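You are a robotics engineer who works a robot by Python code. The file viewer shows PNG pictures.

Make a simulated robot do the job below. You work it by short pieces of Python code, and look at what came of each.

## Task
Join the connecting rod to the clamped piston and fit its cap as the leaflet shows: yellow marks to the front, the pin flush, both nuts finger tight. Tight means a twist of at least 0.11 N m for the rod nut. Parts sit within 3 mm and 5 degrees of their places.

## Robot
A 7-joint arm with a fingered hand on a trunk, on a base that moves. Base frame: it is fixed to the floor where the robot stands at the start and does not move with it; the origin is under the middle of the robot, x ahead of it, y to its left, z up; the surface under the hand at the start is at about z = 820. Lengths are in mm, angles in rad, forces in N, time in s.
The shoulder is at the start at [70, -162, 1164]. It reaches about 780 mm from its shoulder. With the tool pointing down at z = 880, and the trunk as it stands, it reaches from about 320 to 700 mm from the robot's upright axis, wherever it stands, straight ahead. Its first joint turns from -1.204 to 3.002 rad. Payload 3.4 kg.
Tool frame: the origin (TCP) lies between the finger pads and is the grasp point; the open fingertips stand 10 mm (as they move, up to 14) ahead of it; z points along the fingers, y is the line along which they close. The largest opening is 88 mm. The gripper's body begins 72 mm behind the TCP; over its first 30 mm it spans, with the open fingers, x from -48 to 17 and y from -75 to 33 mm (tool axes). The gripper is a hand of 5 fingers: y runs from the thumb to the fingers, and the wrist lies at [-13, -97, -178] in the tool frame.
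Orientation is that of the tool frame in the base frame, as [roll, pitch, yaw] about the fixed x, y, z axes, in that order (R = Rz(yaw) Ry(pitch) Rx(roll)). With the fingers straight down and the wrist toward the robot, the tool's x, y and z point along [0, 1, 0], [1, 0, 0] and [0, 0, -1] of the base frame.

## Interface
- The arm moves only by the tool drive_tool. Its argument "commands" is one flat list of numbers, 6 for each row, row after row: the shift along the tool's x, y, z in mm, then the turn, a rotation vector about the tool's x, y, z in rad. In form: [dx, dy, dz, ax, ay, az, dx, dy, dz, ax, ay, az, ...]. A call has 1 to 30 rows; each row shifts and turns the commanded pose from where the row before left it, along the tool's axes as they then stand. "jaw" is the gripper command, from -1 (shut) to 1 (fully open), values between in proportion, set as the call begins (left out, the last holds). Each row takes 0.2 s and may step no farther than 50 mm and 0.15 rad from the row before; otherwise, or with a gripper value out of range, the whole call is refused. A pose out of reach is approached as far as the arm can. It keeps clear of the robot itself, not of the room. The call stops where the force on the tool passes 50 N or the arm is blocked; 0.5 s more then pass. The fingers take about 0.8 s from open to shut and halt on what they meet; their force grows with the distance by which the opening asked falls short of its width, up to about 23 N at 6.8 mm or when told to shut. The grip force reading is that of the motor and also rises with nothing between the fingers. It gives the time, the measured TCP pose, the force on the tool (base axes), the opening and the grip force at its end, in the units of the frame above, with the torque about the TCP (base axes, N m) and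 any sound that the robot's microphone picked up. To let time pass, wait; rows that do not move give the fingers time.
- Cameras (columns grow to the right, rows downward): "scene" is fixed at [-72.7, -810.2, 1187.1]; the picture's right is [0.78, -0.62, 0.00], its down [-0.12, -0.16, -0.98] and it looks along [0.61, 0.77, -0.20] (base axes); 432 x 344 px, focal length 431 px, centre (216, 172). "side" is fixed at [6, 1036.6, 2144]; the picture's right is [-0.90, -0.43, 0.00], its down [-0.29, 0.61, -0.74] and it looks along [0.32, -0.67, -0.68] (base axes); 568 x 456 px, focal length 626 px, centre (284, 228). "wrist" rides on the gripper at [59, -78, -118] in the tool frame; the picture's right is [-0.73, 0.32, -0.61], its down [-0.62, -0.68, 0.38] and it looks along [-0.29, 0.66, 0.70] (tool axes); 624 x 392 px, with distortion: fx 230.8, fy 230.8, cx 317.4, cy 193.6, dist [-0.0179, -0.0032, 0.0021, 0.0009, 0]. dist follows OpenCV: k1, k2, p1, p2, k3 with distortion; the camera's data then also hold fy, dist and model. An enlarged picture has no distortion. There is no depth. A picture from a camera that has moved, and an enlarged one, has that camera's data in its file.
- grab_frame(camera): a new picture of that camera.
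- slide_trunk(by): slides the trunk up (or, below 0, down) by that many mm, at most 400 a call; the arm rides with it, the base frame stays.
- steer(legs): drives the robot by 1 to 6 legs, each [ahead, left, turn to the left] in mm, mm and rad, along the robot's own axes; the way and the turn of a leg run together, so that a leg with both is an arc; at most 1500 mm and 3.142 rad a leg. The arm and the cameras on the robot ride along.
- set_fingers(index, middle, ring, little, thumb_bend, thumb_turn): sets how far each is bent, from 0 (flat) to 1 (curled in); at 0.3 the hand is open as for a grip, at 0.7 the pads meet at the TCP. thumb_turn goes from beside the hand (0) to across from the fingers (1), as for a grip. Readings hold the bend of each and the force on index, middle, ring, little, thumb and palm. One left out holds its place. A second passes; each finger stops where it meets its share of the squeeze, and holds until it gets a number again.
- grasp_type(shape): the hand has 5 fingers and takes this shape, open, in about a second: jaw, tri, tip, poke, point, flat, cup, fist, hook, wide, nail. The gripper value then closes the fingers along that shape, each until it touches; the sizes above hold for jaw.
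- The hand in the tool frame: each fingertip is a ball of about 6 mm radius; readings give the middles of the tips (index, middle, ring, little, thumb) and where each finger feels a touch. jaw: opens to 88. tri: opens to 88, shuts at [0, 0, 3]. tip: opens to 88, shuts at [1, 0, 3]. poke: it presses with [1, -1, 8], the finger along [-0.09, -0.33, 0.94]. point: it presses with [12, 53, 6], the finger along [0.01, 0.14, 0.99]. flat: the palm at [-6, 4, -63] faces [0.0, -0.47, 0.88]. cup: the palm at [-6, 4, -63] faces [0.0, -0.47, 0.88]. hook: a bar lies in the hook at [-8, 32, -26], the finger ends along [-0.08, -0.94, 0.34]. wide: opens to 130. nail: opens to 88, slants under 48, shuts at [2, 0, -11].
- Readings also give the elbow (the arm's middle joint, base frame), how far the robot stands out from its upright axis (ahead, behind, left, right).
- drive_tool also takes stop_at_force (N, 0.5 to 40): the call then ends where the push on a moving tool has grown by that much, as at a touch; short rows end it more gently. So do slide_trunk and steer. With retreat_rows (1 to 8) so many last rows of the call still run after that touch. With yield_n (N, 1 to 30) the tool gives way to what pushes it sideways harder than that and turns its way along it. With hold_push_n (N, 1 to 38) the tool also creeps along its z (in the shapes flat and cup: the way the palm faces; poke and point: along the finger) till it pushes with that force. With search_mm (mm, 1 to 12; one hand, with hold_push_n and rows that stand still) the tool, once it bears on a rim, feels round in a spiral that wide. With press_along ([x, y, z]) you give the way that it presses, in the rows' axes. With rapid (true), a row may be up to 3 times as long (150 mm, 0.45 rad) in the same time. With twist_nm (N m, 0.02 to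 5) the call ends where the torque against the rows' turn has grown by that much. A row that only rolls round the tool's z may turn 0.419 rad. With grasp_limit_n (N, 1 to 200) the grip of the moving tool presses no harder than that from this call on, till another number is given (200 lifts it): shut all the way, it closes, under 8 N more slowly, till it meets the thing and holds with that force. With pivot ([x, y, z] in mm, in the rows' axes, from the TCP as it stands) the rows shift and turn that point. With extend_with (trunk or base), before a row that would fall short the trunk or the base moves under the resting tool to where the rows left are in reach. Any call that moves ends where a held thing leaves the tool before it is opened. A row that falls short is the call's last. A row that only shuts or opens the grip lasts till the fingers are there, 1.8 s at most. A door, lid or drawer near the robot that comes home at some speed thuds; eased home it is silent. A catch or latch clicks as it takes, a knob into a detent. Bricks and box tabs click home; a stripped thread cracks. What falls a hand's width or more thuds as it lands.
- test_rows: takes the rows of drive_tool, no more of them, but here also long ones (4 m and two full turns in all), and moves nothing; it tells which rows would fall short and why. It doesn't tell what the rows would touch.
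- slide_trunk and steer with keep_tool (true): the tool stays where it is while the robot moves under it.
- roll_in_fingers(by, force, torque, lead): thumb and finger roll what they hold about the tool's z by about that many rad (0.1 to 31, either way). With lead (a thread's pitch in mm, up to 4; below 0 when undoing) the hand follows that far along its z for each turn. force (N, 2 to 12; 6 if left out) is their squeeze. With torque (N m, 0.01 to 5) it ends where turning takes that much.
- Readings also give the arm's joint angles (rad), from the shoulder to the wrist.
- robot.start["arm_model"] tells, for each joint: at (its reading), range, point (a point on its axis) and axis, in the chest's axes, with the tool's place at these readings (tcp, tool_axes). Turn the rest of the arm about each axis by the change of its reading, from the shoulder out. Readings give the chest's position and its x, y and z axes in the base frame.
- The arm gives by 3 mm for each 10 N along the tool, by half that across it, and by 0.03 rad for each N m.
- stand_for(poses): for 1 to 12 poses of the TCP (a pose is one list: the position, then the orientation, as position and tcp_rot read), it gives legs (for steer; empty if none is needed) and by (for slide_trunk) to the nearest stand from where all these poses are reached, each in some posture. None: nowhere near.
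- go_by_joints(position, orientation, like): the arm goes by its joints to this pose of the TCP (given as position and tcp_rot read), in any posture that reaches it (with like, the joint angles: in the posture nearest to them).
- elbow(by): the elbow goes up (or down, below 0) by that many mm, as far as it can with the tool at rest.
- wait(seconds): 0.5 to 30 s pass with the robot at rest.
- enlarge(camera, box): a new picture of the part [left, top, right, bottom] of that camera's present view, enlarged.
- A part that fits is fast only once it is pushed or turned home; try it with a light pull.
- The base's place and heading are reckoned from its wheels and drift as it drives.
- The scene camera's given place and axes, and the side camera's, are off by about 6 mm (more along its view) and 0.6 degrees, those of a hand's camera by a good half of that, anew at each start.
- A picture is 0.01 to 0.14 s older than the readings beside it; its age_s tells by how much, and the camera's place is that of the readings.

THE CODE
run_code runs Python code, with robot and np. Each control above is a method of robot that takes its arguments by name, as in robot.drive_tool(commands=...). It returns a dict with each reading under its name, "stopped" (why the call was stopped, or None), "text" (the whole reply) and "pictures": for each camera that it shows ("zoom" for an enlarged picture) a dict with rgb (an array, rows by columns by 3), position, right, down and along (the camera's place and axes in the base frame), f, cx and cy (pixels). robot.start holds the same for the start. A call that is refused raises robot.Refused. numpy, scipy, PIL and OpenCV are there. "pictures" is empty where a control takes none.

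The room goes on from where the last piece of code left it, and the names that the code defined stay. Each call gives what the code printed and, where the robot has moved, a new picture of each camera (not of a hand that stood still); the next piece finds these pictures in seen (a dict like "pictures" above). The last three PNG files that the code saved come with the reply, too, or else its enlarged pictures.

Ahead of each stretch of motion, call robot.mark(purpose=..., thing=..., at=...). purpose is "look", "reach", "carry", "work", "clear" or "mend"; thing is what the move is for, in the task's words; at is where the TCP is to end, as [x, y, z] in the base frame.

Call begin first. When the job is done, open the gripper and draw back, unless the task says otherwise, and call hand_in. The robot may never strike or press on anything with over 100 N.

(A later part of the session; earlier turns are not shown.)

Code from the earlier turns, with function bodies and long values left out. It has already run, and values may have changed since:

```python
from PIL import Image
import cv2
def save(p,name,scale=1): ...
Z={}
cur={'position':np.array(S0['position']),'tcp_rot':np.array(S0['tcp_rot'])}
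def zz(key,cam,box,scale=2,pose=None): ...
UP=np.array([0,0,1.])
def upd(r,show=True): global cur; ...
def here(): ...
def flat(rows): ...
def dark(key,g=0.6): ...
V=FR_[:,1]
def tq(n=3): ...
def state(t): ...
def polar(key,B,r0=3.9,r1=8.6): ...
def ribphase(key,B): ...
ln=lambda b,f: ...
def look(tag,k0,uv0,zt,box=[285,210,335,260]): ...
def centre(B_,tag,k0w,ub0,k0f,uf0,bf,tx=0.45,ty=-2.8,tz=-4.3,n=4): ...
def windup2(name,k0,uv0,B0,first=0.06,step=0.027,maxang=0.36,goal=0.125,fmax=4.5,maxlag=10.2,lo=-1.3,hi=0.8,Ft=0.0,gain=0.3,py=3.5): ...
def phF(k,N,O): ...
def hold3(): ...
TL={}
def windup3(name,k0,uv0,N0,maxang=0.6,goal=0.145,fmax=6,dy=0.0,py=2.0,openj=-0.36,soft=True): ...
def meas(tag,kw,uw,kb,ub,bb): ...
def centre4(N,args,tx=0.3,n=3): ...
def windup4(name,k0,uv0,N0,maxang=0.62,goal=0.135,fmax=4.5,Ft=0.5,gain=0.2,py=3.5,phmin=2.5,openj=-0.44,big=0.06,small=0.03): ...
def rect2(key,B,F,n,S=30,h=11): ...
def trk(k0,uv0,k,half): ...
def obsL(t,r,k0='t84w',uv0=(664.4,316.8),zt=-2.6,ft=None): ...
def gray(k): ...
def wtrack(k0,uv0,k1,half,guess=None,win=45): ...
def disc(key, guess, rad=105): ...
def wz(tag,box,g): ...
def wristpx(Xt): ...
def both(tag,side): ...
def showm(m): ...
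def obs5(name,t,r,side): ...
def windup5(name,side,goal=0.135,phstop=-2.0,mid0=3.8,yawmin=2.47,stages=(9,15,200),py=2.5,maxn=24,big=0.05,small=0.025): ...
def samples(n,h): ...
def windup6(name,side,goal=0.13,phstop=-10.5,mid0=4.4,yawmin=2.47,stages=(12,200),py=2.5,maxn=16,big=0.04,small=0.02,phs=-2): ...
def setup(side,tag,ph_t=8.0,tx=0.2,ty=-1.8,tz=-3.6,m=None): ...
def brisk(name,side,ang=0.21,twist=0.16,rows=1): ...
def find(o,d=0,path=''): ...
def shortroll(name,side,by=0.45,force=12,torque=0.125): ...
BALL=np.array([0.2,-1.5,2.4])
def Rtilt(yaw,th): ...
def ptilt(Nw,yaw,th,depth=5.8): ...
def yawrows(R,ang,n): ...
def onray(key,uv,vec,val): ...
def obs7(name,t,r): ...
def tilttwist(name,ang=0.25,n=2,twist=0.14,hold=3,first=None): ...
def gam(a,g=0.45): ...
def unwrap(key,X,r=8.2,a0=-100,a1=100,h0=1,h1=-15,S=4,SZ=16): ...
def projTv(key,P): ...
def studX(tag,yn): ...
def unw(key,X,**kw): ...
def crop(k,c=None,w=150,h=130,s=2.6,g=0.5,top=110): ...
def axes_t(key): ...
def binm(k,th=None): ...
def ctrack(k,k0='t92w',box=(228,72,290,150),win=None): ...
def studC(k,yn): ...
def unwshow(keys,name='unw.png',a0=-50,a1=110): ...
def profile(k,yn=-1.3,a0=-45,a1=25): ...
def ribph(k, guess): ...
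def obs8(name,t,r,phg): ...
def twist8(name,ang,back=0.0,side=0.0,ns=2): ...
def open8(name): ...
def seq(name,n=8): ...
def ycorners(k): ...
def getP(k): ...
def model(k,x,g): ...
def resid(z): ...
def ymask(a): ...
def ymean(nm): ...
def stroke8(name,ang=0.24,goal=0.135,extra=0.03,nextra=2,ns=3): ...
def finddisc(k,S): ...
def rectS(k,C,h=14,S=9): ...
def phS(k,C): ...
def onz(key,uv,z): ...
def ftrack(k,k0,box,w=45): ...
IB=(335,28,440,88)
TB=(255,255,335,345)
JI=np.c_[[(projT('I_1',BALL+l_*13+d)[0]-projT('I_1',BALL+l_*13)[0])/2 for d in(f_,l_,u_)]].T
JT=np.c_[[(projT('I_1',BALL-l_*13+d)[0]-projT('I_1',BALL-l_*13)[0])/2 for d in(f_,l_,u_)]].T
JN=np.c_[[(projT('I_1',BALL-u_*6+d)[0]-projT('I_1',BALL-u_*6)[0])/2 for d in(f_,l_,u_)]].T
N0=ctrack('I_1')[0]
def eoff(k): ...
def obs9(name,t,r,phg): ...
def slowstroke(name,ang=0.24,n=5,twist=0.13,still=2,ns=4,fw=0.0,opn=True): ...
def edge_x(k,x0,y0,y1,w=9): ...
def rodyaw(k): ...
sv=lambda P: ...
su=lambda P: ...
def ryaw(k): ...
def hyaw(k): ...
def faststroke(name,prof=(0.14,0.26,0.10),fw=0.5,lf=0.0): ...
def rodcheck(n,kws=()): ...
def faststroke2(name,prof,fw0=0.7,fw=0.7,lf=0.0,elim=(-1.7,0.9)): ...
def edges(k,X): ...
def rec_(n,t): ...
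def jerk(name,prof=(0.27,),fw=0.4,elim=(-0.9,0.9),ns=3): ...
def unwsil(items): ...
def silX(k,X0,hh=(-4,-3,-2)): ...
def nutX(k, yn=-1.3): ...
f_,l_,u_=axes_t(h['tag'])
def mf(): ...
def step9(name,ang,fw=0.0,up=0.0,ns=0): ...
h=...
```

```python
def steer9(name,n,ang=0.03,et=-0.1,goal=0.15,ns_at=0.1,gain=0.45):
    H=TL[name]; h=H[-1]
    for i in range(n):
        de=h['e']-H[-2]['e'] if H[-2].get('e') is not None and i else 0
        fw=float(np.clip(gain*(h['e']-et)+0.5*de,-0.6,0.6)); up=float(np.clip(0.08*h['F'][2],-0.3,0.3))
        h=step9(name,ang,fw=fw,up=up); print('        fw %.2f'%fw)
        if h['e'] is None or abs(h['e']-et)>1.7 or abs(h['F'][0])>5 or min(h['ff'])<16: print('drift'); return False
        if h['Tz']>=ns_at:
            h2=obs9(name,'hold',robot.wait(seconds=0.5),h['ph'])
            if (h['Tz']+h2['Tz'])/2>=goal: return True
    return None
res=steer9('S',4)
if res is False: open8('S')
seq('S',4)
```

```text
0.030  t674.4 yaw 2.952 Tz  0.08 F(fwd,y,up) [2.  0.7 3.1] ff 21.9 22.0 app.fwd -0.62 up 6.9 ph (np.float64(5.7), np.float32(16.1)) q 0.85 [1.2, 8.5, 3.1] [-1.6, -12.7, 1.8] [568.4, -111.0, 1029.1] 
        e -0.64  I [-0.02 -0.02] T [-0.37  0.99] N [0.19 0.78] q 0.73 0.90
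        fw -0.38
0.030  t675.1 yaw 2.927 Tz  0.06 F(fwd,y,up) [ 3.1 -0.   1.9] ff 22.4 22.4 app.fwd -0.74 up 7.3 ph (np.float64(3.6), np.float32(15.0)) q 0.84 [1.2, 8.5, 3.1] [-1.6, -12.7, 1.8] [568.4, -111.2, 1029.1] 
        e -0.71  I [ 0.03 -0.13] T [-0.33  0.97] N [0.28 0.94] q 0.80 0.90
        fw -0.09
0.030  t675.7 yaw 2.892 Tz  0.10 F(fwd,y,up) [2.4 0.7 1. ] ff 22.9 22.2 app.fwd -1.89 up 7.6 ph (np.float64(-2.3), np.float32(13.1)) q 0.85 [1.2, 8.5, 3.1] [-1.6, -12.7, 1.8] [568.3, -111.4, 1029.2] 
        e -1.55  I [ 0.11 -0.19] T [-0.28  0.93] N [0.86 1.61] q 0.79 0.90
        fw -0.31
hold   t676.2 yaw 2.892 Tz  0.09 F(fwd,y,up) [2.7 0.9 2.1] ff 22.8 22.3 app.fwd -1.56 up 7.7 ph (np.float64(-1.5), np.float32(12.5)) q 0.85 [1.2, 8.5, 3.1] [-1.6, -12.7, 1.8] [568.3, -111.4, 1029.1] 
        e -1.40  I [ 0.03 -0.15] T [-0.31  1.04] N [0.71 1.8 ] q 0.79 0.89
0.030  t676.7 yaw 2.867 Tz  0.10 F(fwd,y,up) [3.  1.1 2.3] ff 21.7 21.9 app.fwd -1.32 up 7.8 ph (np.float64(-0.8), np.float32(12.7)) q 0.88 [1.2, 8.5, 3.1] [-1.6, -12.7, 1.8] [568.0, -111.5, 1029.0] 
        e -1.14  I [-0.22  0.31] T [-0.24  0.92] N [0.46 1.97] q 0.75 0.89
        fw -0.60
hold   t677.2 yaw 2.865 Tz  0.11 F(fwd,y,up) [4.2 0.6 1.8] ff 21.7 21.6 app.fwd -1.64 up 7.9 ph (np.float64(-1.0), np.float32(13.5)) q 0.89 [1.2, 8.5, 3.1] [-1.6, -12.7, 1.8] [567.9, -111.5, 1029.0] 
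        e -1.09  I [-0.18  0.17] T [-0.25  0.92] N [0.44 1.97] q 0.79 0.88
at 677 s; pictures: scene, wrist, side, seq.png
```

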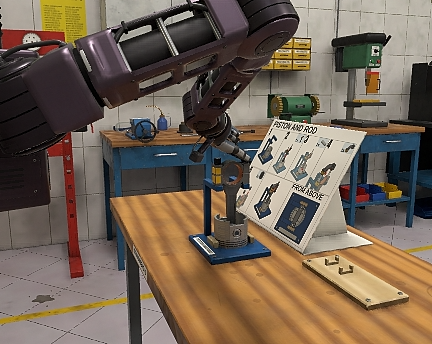

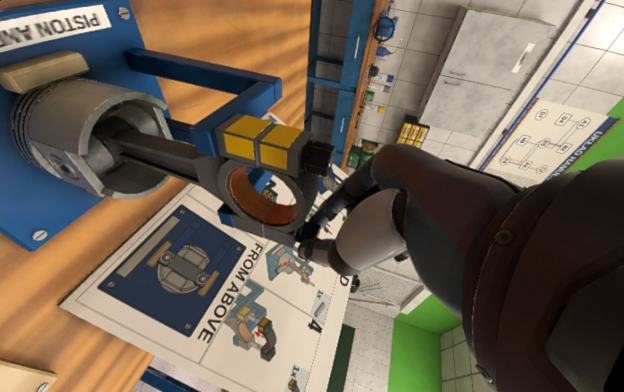

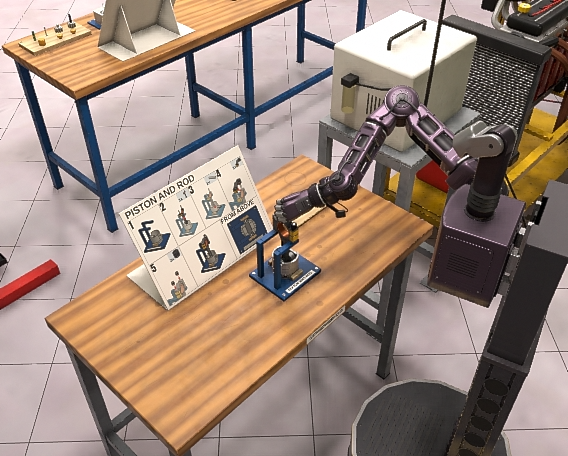

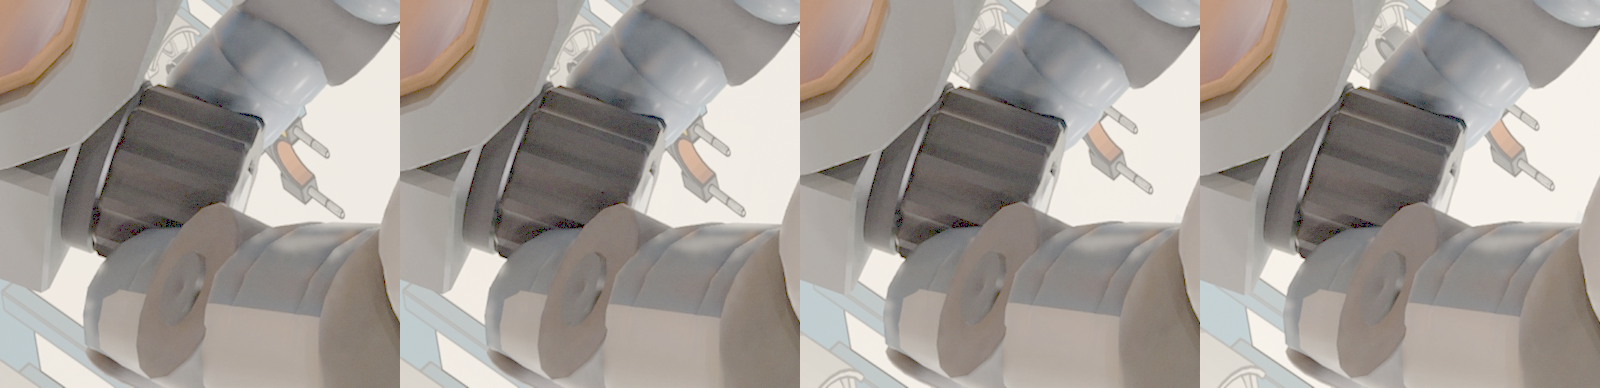

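```python
H=TL['S']; k0=[h for h in H if h['t']=='g200'][0]['tag']; a=gam(np.asarray(Z[k0]['rgb'])).copy()
B1=(362,108,402,200); B2=(186,185,232,252); B3=(300,80,400,135)
for b in(B1,B2): cv2.rectangle(a,b[:2],b[2:],(255,0,0),1)
Image.fromarray(np.hstack([a,gam(np.asarray(Z[H[-1]['tag']]['rgb']))])).save('cmp.png')
base=ctrack(k0)[0]-N0
for h in H[6:]:
    k=h['tag']; o=[]
    for b in(B1,B2):
        d,q=ctrack(k,k0=k0,box=b,win=30); c=np.linalg.solve(JN[:,[1,2]],d+base); o.append('%s %.2f'%(c.round(2),q))
    print(k,h['t'],'Tz',h['Tz'],'F',h['F'],'e %.2f'%h['e'],o,'hyaw %.1f'%hyaw(k))
zz('b112s','scene',[205,140,262,195],3,'p108'); print(ryaw('b112s'))
```

```text
S_6 g200 Tz -0.05 F [ 0.5 -1.5  3.2] e -1.31 ['[ 0.69 -0.56] 1.00', '[ 0.69 -0.56] 1.00'] hyaw 11.9
S_7 0.030 Tz 0.04 F [ 1.4 -0.2  2.7] e -0.93 ['[ 0.48 -0.49] 1.00', '[ 0.52 -0.47] 0.98'] hyaw 10.5
S_8 0.030 Tz 0.03 F [ 1.2 -0.7  3.8] e -0.95 ['[ 0.21 -0.34] 0.98', '[ 0.33 -0.27] 0.97'] hyaw 8.5
S_9 0.030 Tz 0.08 F [2.  0.7 3.1] e -0.64 ['[ 0.01 -0.21] 0.97', '[ 0.07 -0.1 ] 0.95'] hyaw 7.2
S_10 0.030 Tz 0.06 F [ 3.1 -0.   1.9] e -0.71 ['[-0.36 -0.25] 0.94', '[ 0.04 -0.17] 0.94'] hyaw 5.3
S_11 0.030 Tz 0.1 F [2.4 0.7 1. ] e -1.55 ['[-0.57 -0.37] 0.94', '[ 0.08 -0.28] 0.93'] hyaw 3.6
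S_12 hold Tz 0.09 F [2.7 0.9 2.1] e -1.40 ['[-0.56 -0.18] 0.94', '[ 0.05 -0.1 ] 0.93'] hyaw 3.6
S_13 0.030 Tz 0.1 F [3.  1.1 2.3] e -1.14 ['[ 0.41 -0.13] 0.94', '[0.03 0.01] 0.92'] hyaw 2.2
S_14 hold Tz 0.11 F [4.2 0.6 1.8] e -1.09 ['[ 0.4  -0.12] 0.94', '[-0.    0.01] 0.91'] hyaw 2.1
(np.float64(-3.247334208842745), np.float64(4.6756004941386555))
at 677 s; pictures: cmp.png, b112s.png
```

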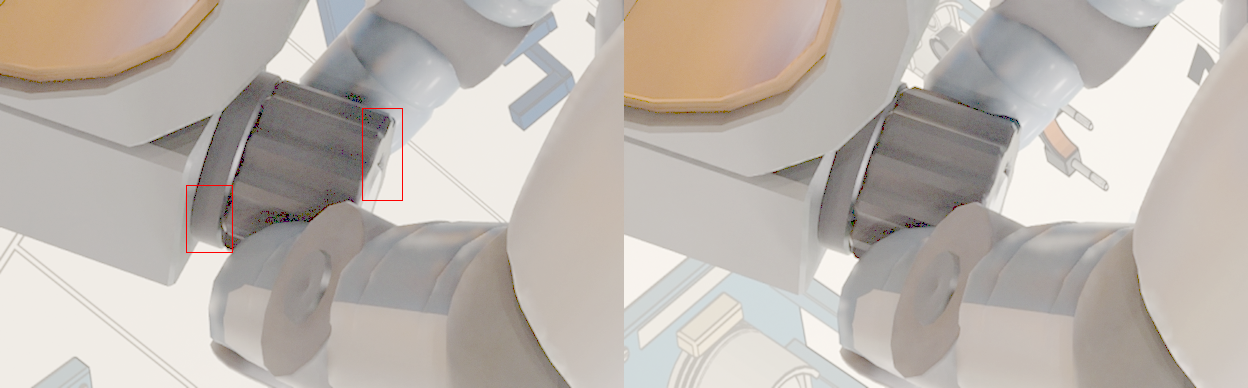

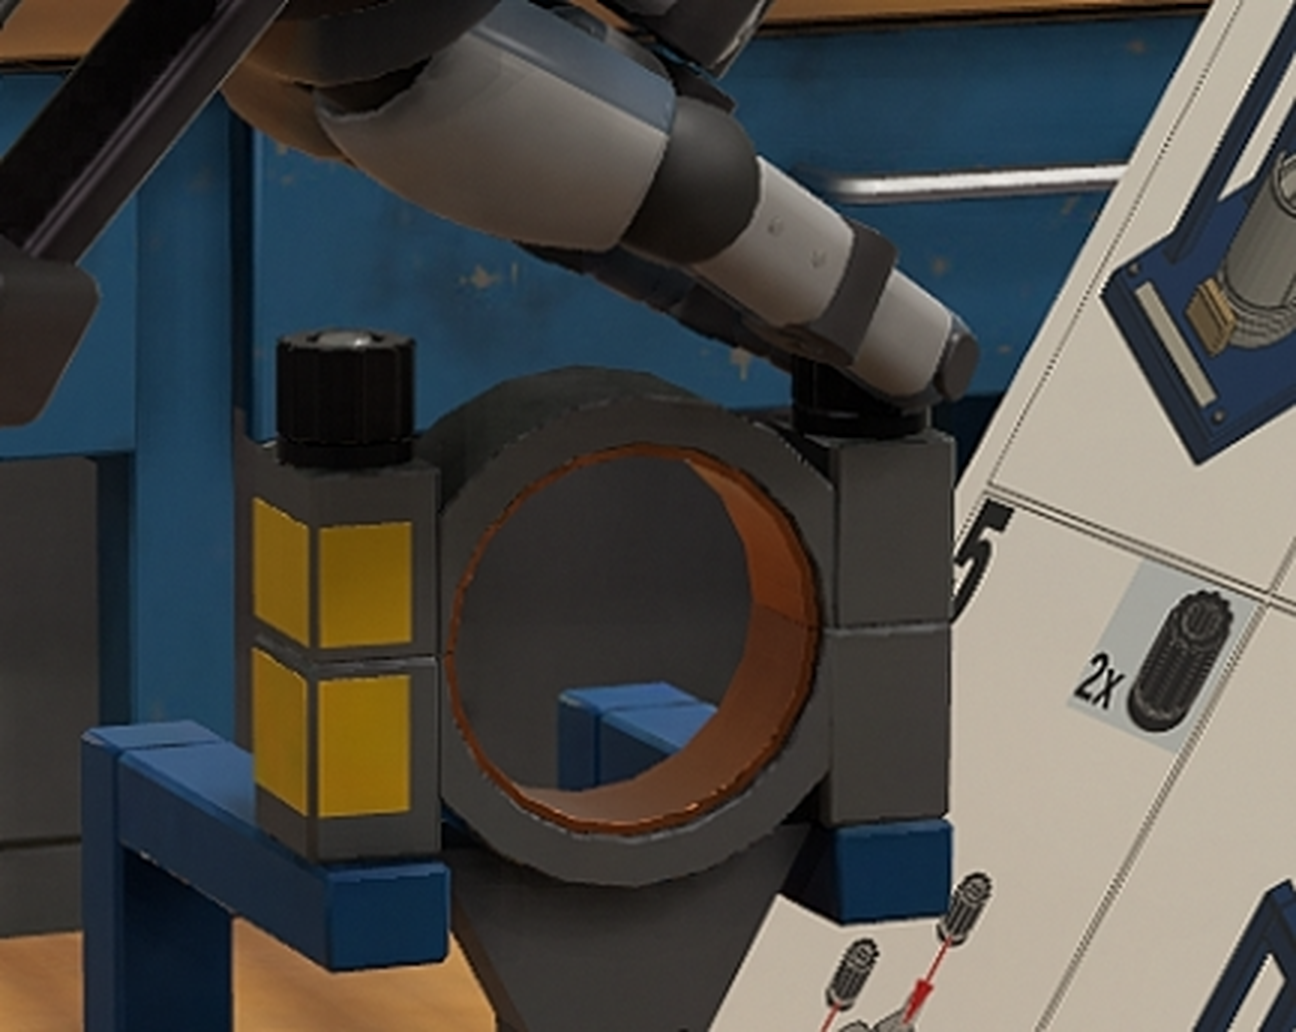

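```python
REF=dict(k=k0,base=base)
def obs10(name,t,r):
    upd(r,show=False); H=TL[name]; tag='%s_%d'%(name,len(H)); f=cur['finger forces']; R=here()[1]
    wz(tag,[285,210,335,260],0.45); f_,l_,u_=axes_t(tag); F=np.array(cur.get('mean force',cur['force']))
    d,q=ctrack(tag,k0=REF['k'],box=B2,win=40); cN=np.linalg.solve(JN[:,[1,2]],d+REF['base'])
    dI,qI=ftrack(tag,'I_1',IB); dT,qT=ftrack(tag,'I_1',TB); cI=np.linalg.solve(JI[:,[1,2]],dI); cT=np.linalg.solve(JT[:,[1,2]],dT)
    e=-(cN[0]-(cI[0]+cT[0])/2)/0.607
    m=dict(t=t,tag=tag,e=e,Tz=cur['wrist_torque'][2],F=np.array([F@(R@f_),F@R[:,1],F[2]]).round(1),ff=(f[0],f[4]),cur=dict(cur),yaw=cur['tcp_rot'][2]%(2*np.pi),ph=hyaw(tag)-1.3); H.append(m)
    print('%-6s t%.1f hyaw %5.1f Tz %5.2f F %-17s ff %.1f %.1f e %5.2f I %s T %s N %s q %.2f %.2f %.2f'%(t,cur['clock'],hyaw(tag),m['Tz'],m['F'],f[0],f[4],e,cI.round(2),cT.round(2),cN.round(2),q,qI,qT),cur['stopped'] or '')
    return m
def step10(name,ang,fw=0.0,up=0.0):
    h=TL[name][-1]; f_,l_,u_=axes_t(h['tag']); piv=BALL+f_*(h['e']-0.3)
    return obs10(name,'%.3f'%ang,robot.drive_tool(commands=flat(np.array([np.r_[f_*fw+u_*up,-u_*ang]])),pivot=[float(x) for x in piv]))
def hold10(name): return obs10(name,'hold',robot.wait(seconds=0.5))
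def open10(name):
    tp=cur['fingertips']
    if tp[0][1]-tp[4][1]>15: upd(robot.drive_tool(commands=[0,0,-0.05,0,0,0]*3,jaw=-0.42,stop_at_force=10),show=False); state('opened')
    else: print('LOST')
TL['S'][-1]['e']=-0.35
for i in range(3):
    h=step10('S',0.026,up=0.15)
    if abs(h['e']-0.3)>2 or abs(h['F'][0])>6 or min(h['ff'])<16: open10('S'); break
    h=hold10('S')
    if abs(h['e']-0.3)>1.2: break
seq('S',4)
```

```text
0.026  t677.7 hyaw   0.6 Tz  0.13 F [ 3.  -0.2  1.5]  ff 21.7 22.3 e -0.24 I [-0.25  0.08] T [-0.29  0.86] N [-0.13 -0.25] q 0.91 0.84 0.87 
hold   t678.2 hyaw   0.5 Tz  0.14 F [ 3.1 -0.1  1. ]  ff 21.7 22.4 e -0.19 I [-0.23  0.09] T [-0.29  0.85] N [-0.14 -0.28] q 0.90 0.84 0.88 
0.026  t678.8 hyaw  -0.8 Tz  0.14 F [ 3.4 -1.9  1.6]  ff 22.1 22.9 e -0.11 I [-0.49  0.37] T [-0.31  0.92] N [-0.34 -0.05] q 0.91 0.76 0.78 
hold   t679.3 hyaw  -1.1 Tz  0.12 F [ 2.3 -0.2  1.3]  ff 21.6 22.3 e -0.29 I [-0.42  0.39] T [-0.17  0.86] N [-0.12 -0.42] q 0.89 0.76 0.76 
0.026  t679.9 hyaw  -2.6 Tz  0.07 F [ 7.8 -1.4  1.3]  ff 19.5 20.9 e -4.18 I [-0.38  0.86] T [1.58 0.05] N [ 3.14 -1.29] q 0.89 0.51 0.81 
opened clk 682.6 stop stopped in row 1: the force on the tool changed by as much as was asked; the commanded pose now lies on the row's line, as far along as the tool got Tz 0.0 Ft [ 0.3 12.3 -6.6] yaw 2.799 ff 0.0 13.2 tips [0.5, 18.5, 2.8] [2.4, -12.6, 0.8] touch None [-1.8, -14.6, 5.5]
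at 683 s; pictures: scene, wrist, side, seq.png
```

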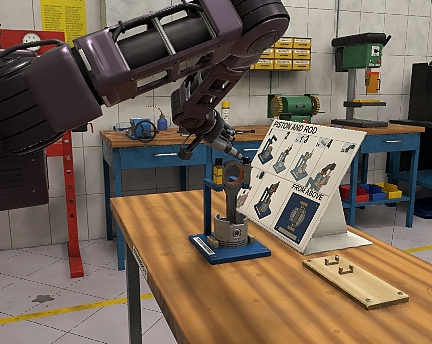

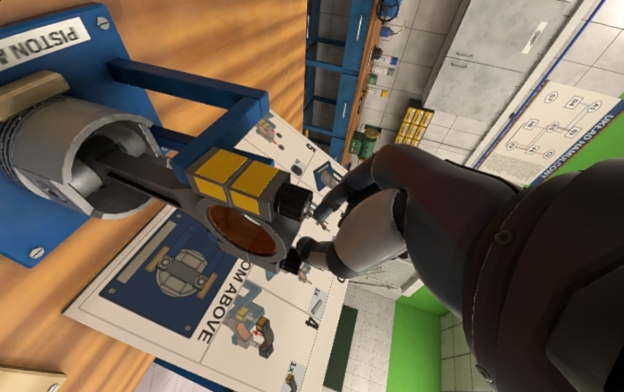

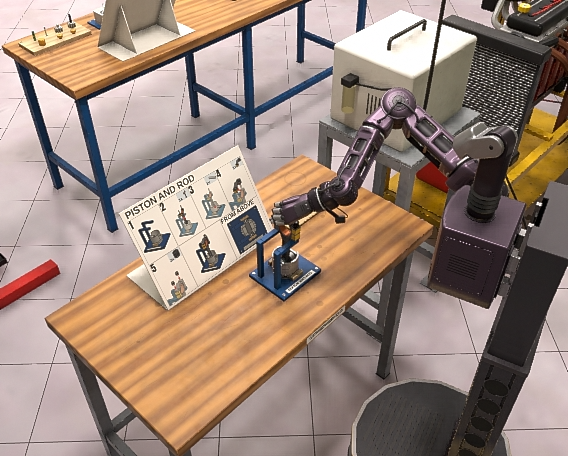

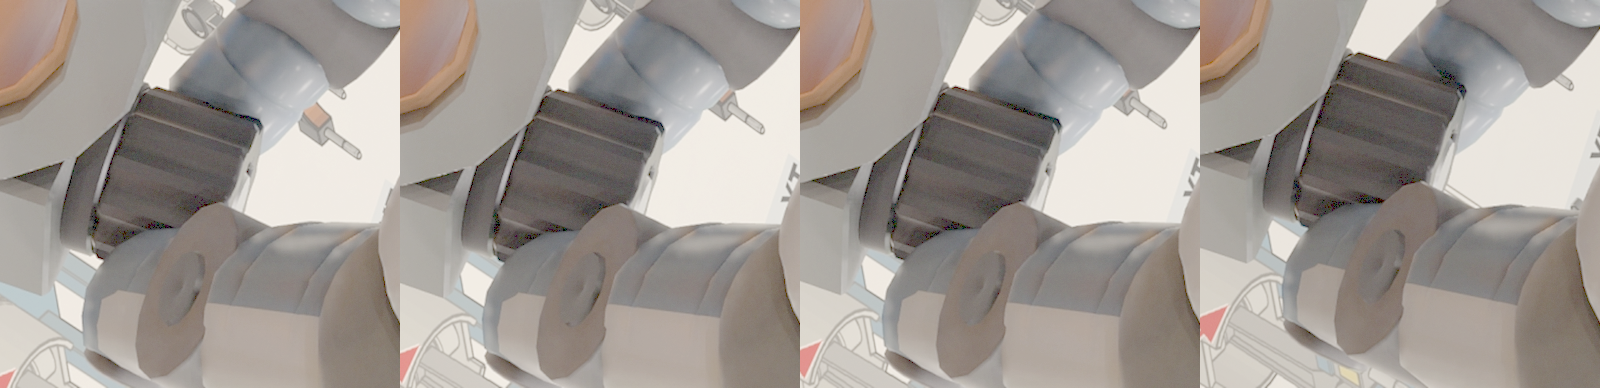

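```python
print(cur['text']); rodcheck(113); wz('w113',[255,190,345,290],0.5); save(Z['b113s'],'b113s.png',3); save(Z['b113d'],'b113d.png',2)
Image.fromarray(gam(np.asarray(Z['w113']['rgb']),0.6)).resize((1248,776),Image.BICUBIC).save('cmp.png')
```

```text
clock: 682.6
position: [560.9, -97.4, 1032.6]
tcp_rot: [3.141, 0.965, 2.799]
force: [-1.1, 13.5, 3.5]
wrist_torque: [-0.03, 0.01, 0.0]
gripper_width: 25.6
finger_force: 0.1
shape: tip
bend: [0.58, 0.93, 0.95, 0.96, 0.6, 1.0]
finger forces: [0.0, 0.0, 0.0, 0.0, 13.2, 0.0]
fingertips: [[0.5, 18.5, 2.8], [-7.0, -2.7, -39.3], [-21.1, -6.4, -46.7], [-29.8, -7.1, -51.7], [2.4, -12.6, 0.8]]
touch: [-, -, -, -, [-1.8, -14.6, 5.5]]
joint angles: [2.019, 0.361, -2.162, 2.056, 0.419, -0.911, 0.75]
elbow: [344.1, -366.9, 1274.6]
joints allow a turn about the tool's z of: [0.524, -0.524]
trunk travel left (down, up): [-647.0, 293.0]
robot x, y, heading: [9.6, -99.8, -0.049]
stands out: [566.0, 261.0, 261.0, 314.0]
chest position: [12.1, -96.6, 1160.0]
chest axes: [[0.9987, -0.0514, 0.0], [0.0514, 0.9987, -0.0023], [0.0001, 0.0023, 1.0]]
stopped in row 1: the force on the tool changed by as much as was asked; the commanded pose now lies on the row's line, as far along as the tool got
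rod yaw -1.34 front dv -3.0 []
at 683 s; pictures: b113s.png, b113d.png, cmp.png
```

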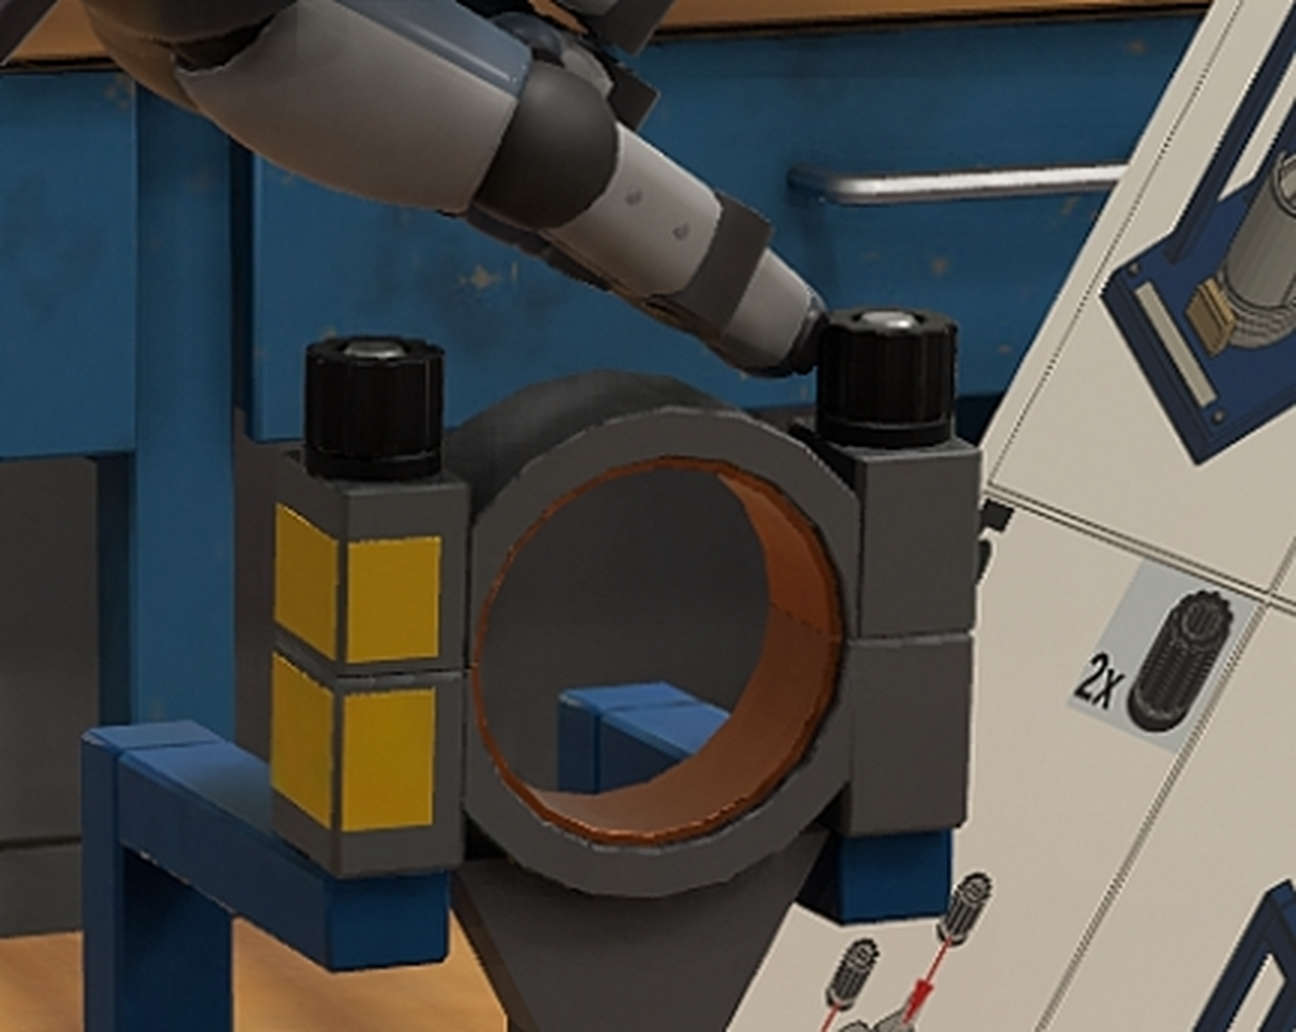

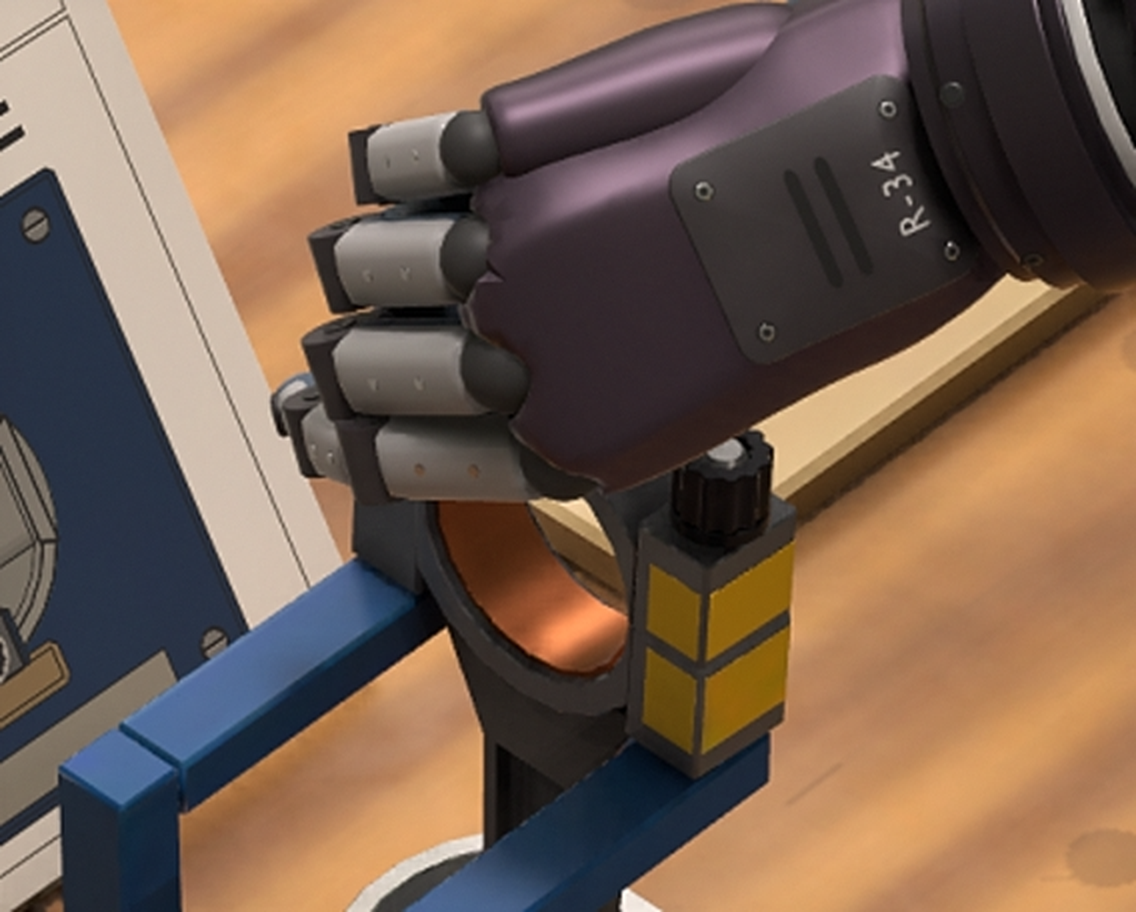

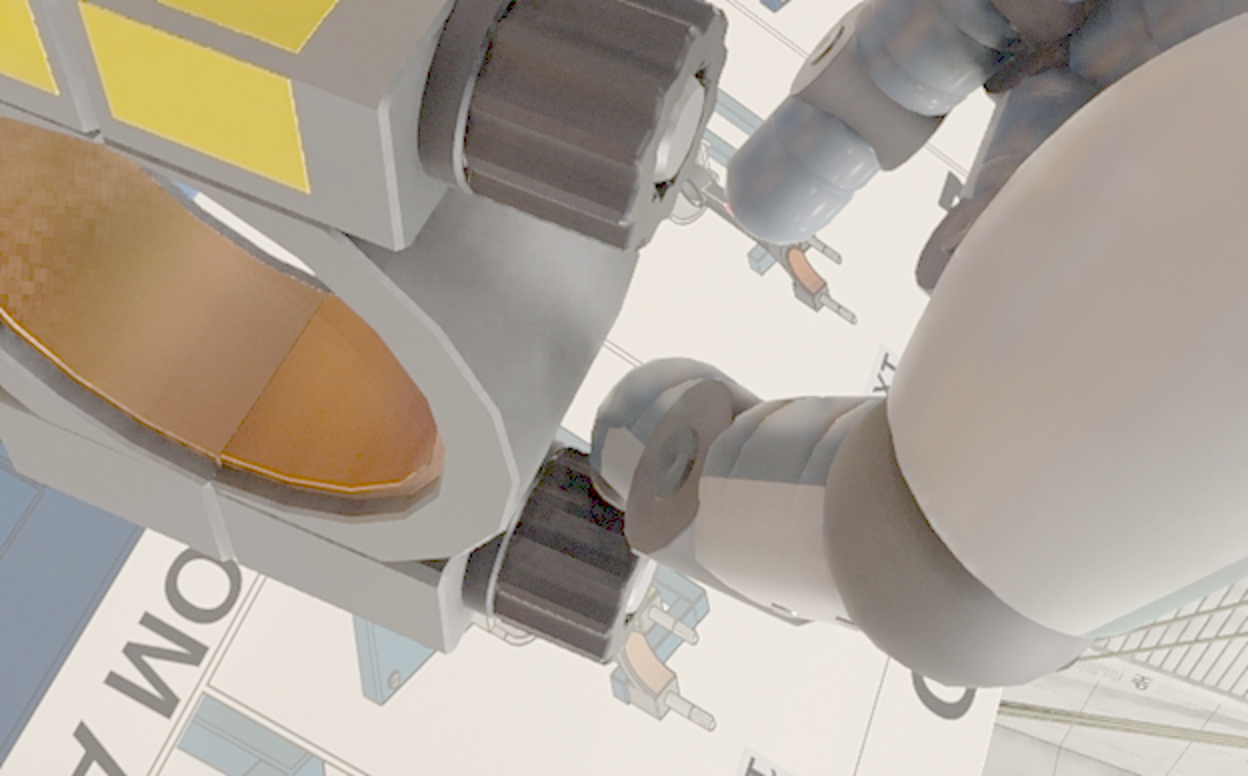

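```python
robot.mark(purpose='mend',thing='connecting rod',at=[563,-98,1048])
R=here()[1]
rows=[np.r_[R.T@(V*8),0,0,0],np.r_[R.T@(V*5+UP*3),0,0,0],np.r_[R.T@(UP*8),0,0,0],np.r_[R.T@(UP*7),0,0,0],np.zeros(6)]
upd(robot.drive_tool(commands=flat(np.array(rows)),jaw=-0.7)); state('clear')
rodcheck(114); zz('pin114','scene',[222,215,258,245],3,'p114')
```

```text
{'stopped': None, 'clock': 683.8, 'position': [568.7, -94.0, 1048.5], 'tcp_rot': [3.136, 0.963, 2.786], 'force': [0.1, 0.1, -0.1], 'wrist_torque': [-0.02, 0.02, -0.01], 'gripper_width': 11.2, 'finger_force': 0.1}
clear clk 683.8 stop None Tz -0.01 Ft [0.  0.1 0.1] yaw 2.786 ff 0.0 0.0 tips [1.9, 11.6, 3.6] [0.3, -11.7, 2.3] touch None None
rod yaw -0.88 front dv -2.9 | front stud [-27.1 -13.2] ph 21.4 (1.2) rel 22.3 []
at 684 s; pictures: scene, wrist, side, b114s.png, b114d.png, pin114.png
```

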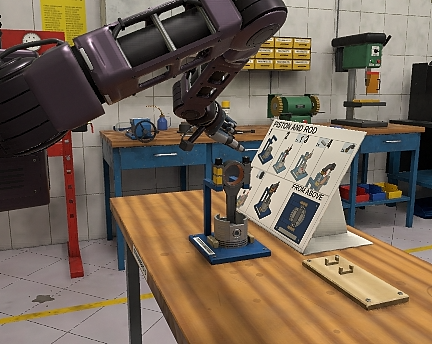

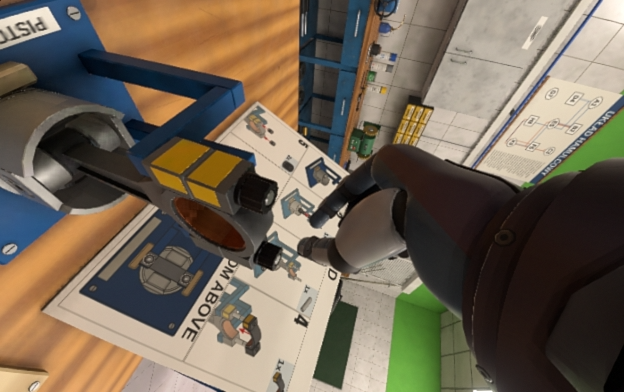

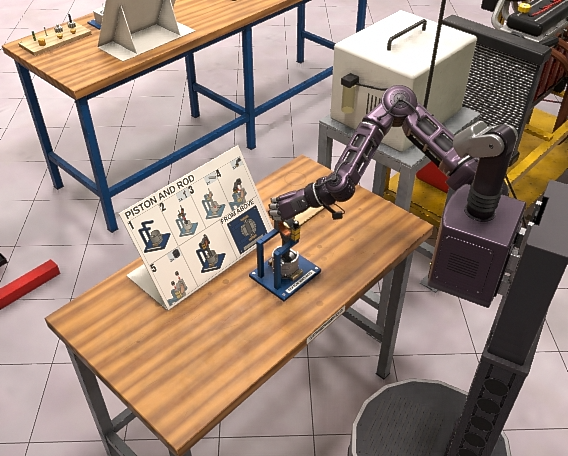

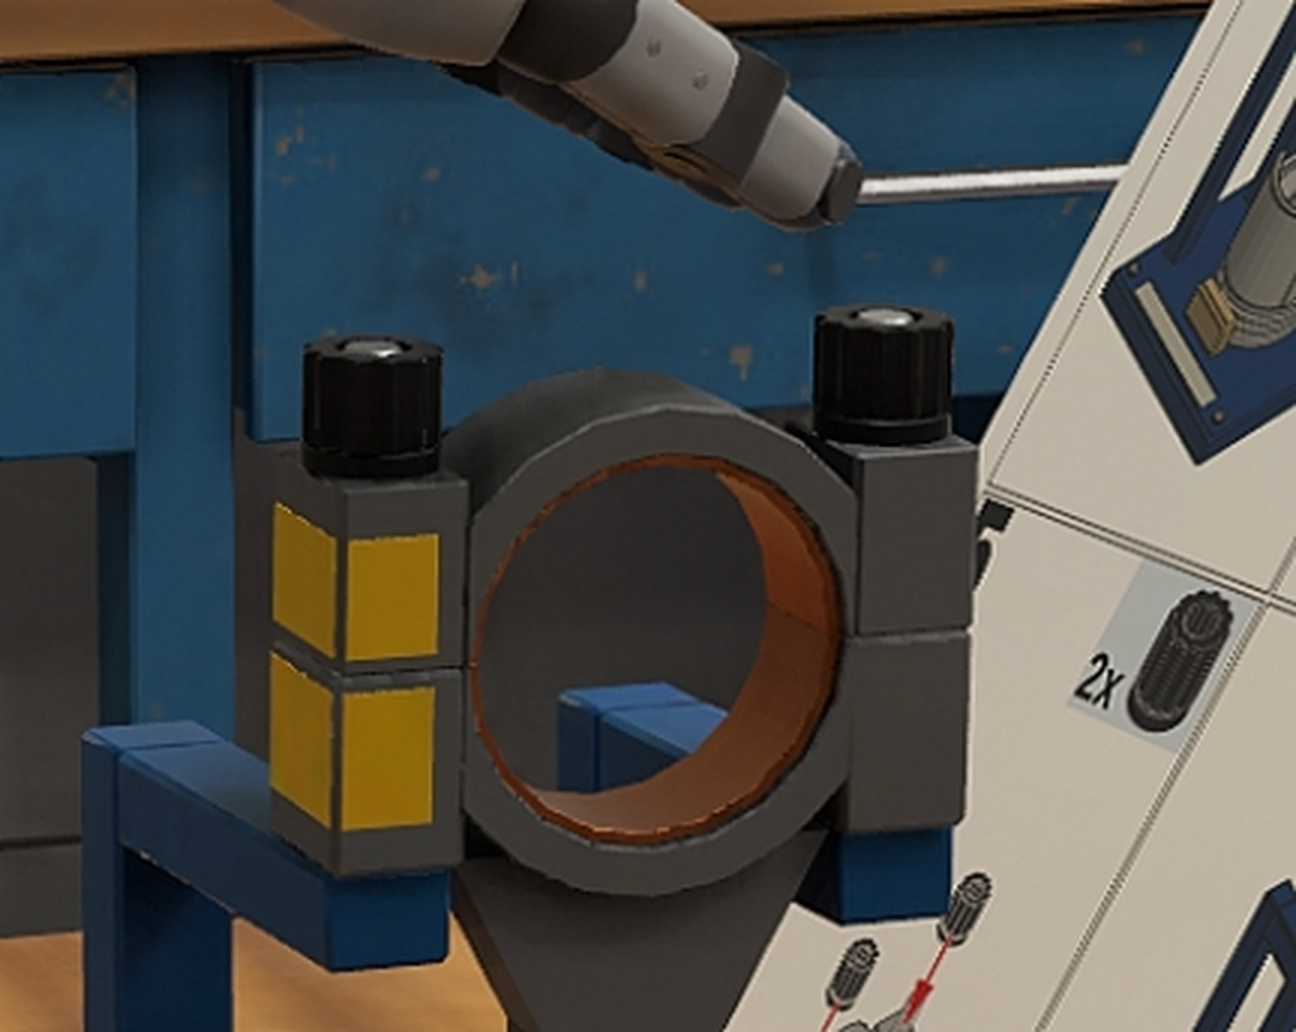

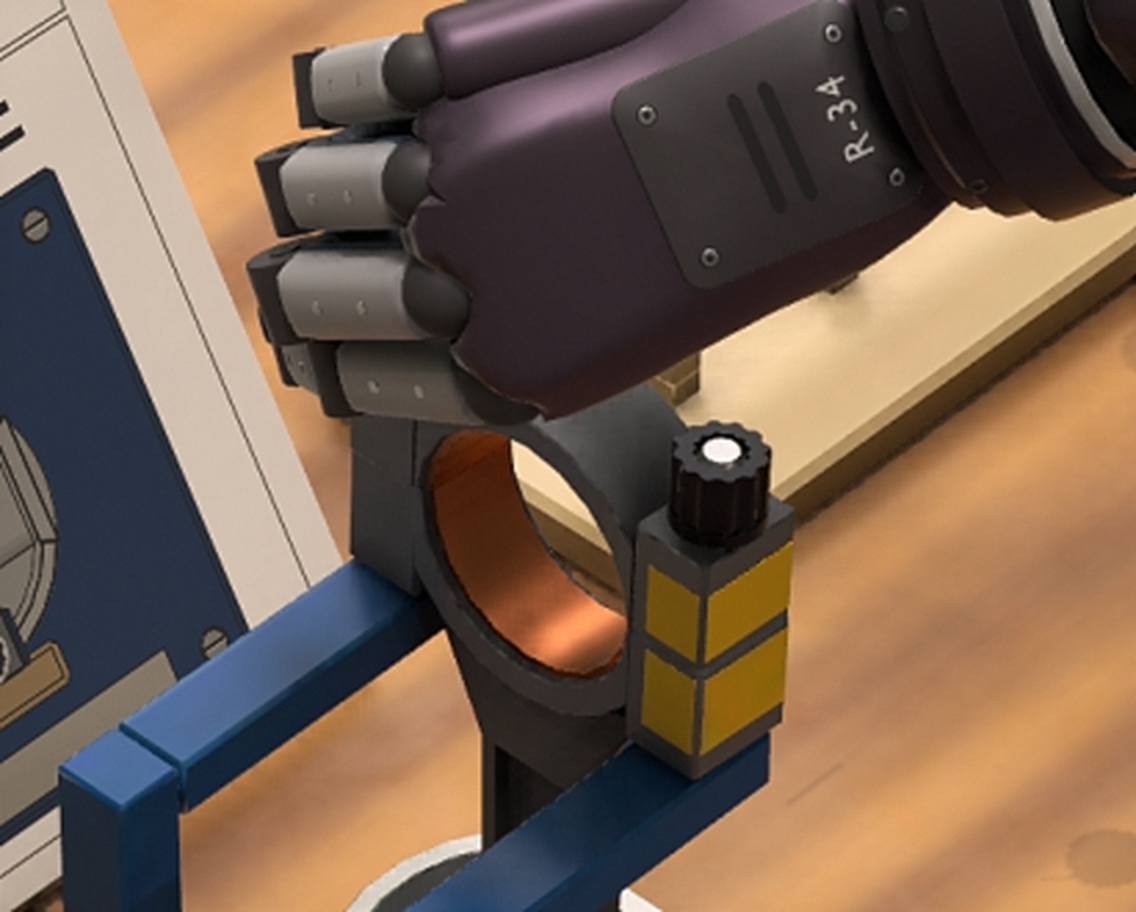

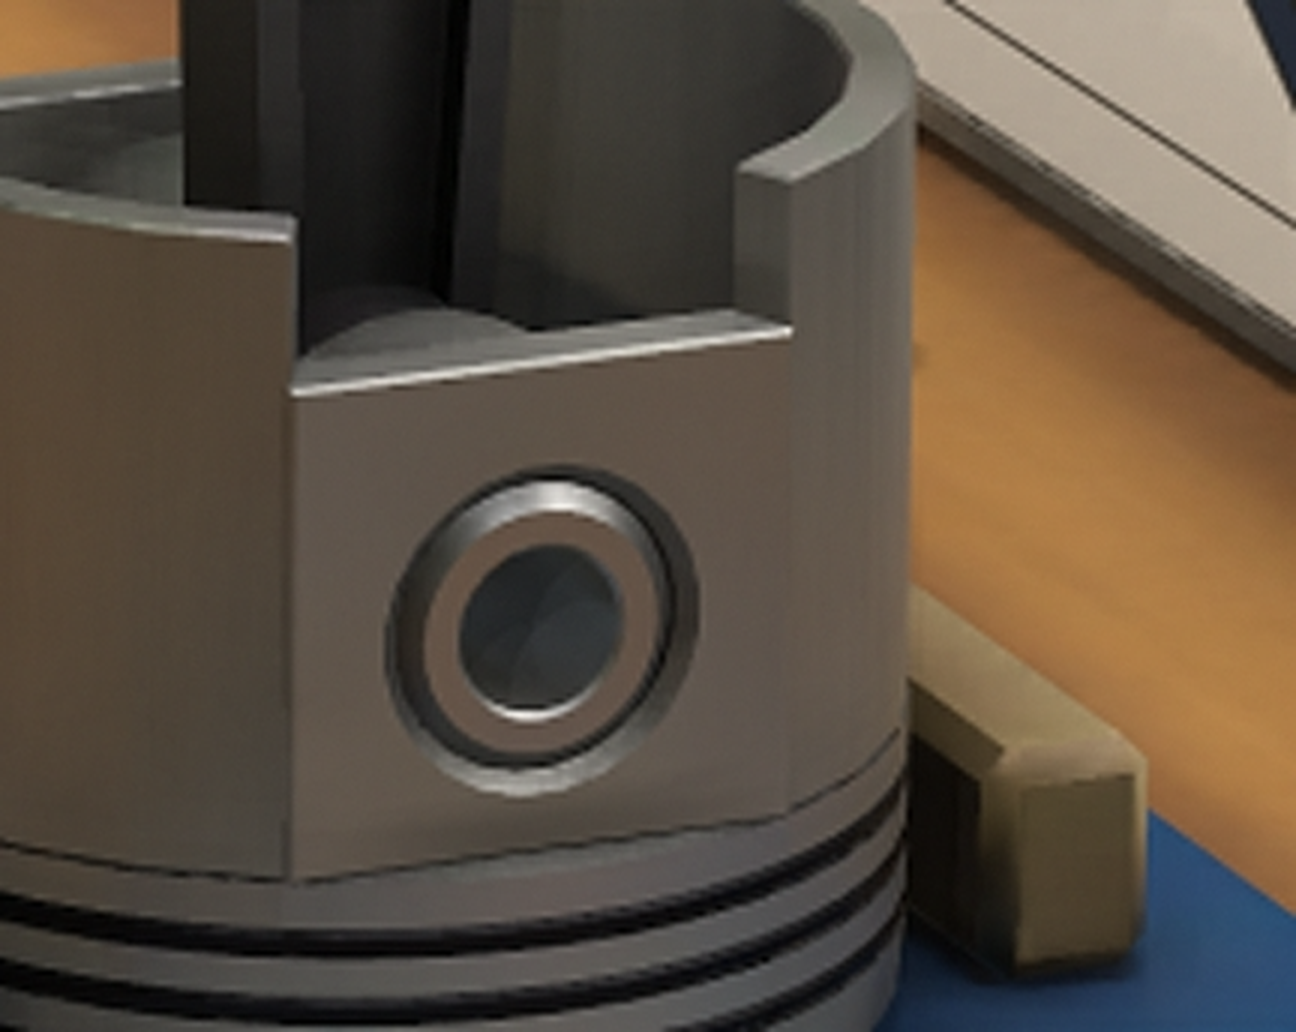

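```python
wz('T_a',[250,228,300,278],0.45)
Image.fromarray(gam(np.asarray(Z['T_a']['rgb']),0.6)).resize((1248,776),Image.BICUBIC).save('cmp.png')
zz('t114s','scene',[236,140,260,162],3,'p114'); dark('t114s',0.45)
```

```text
at 684 s; pictures: cmp.png, t114s.png
```

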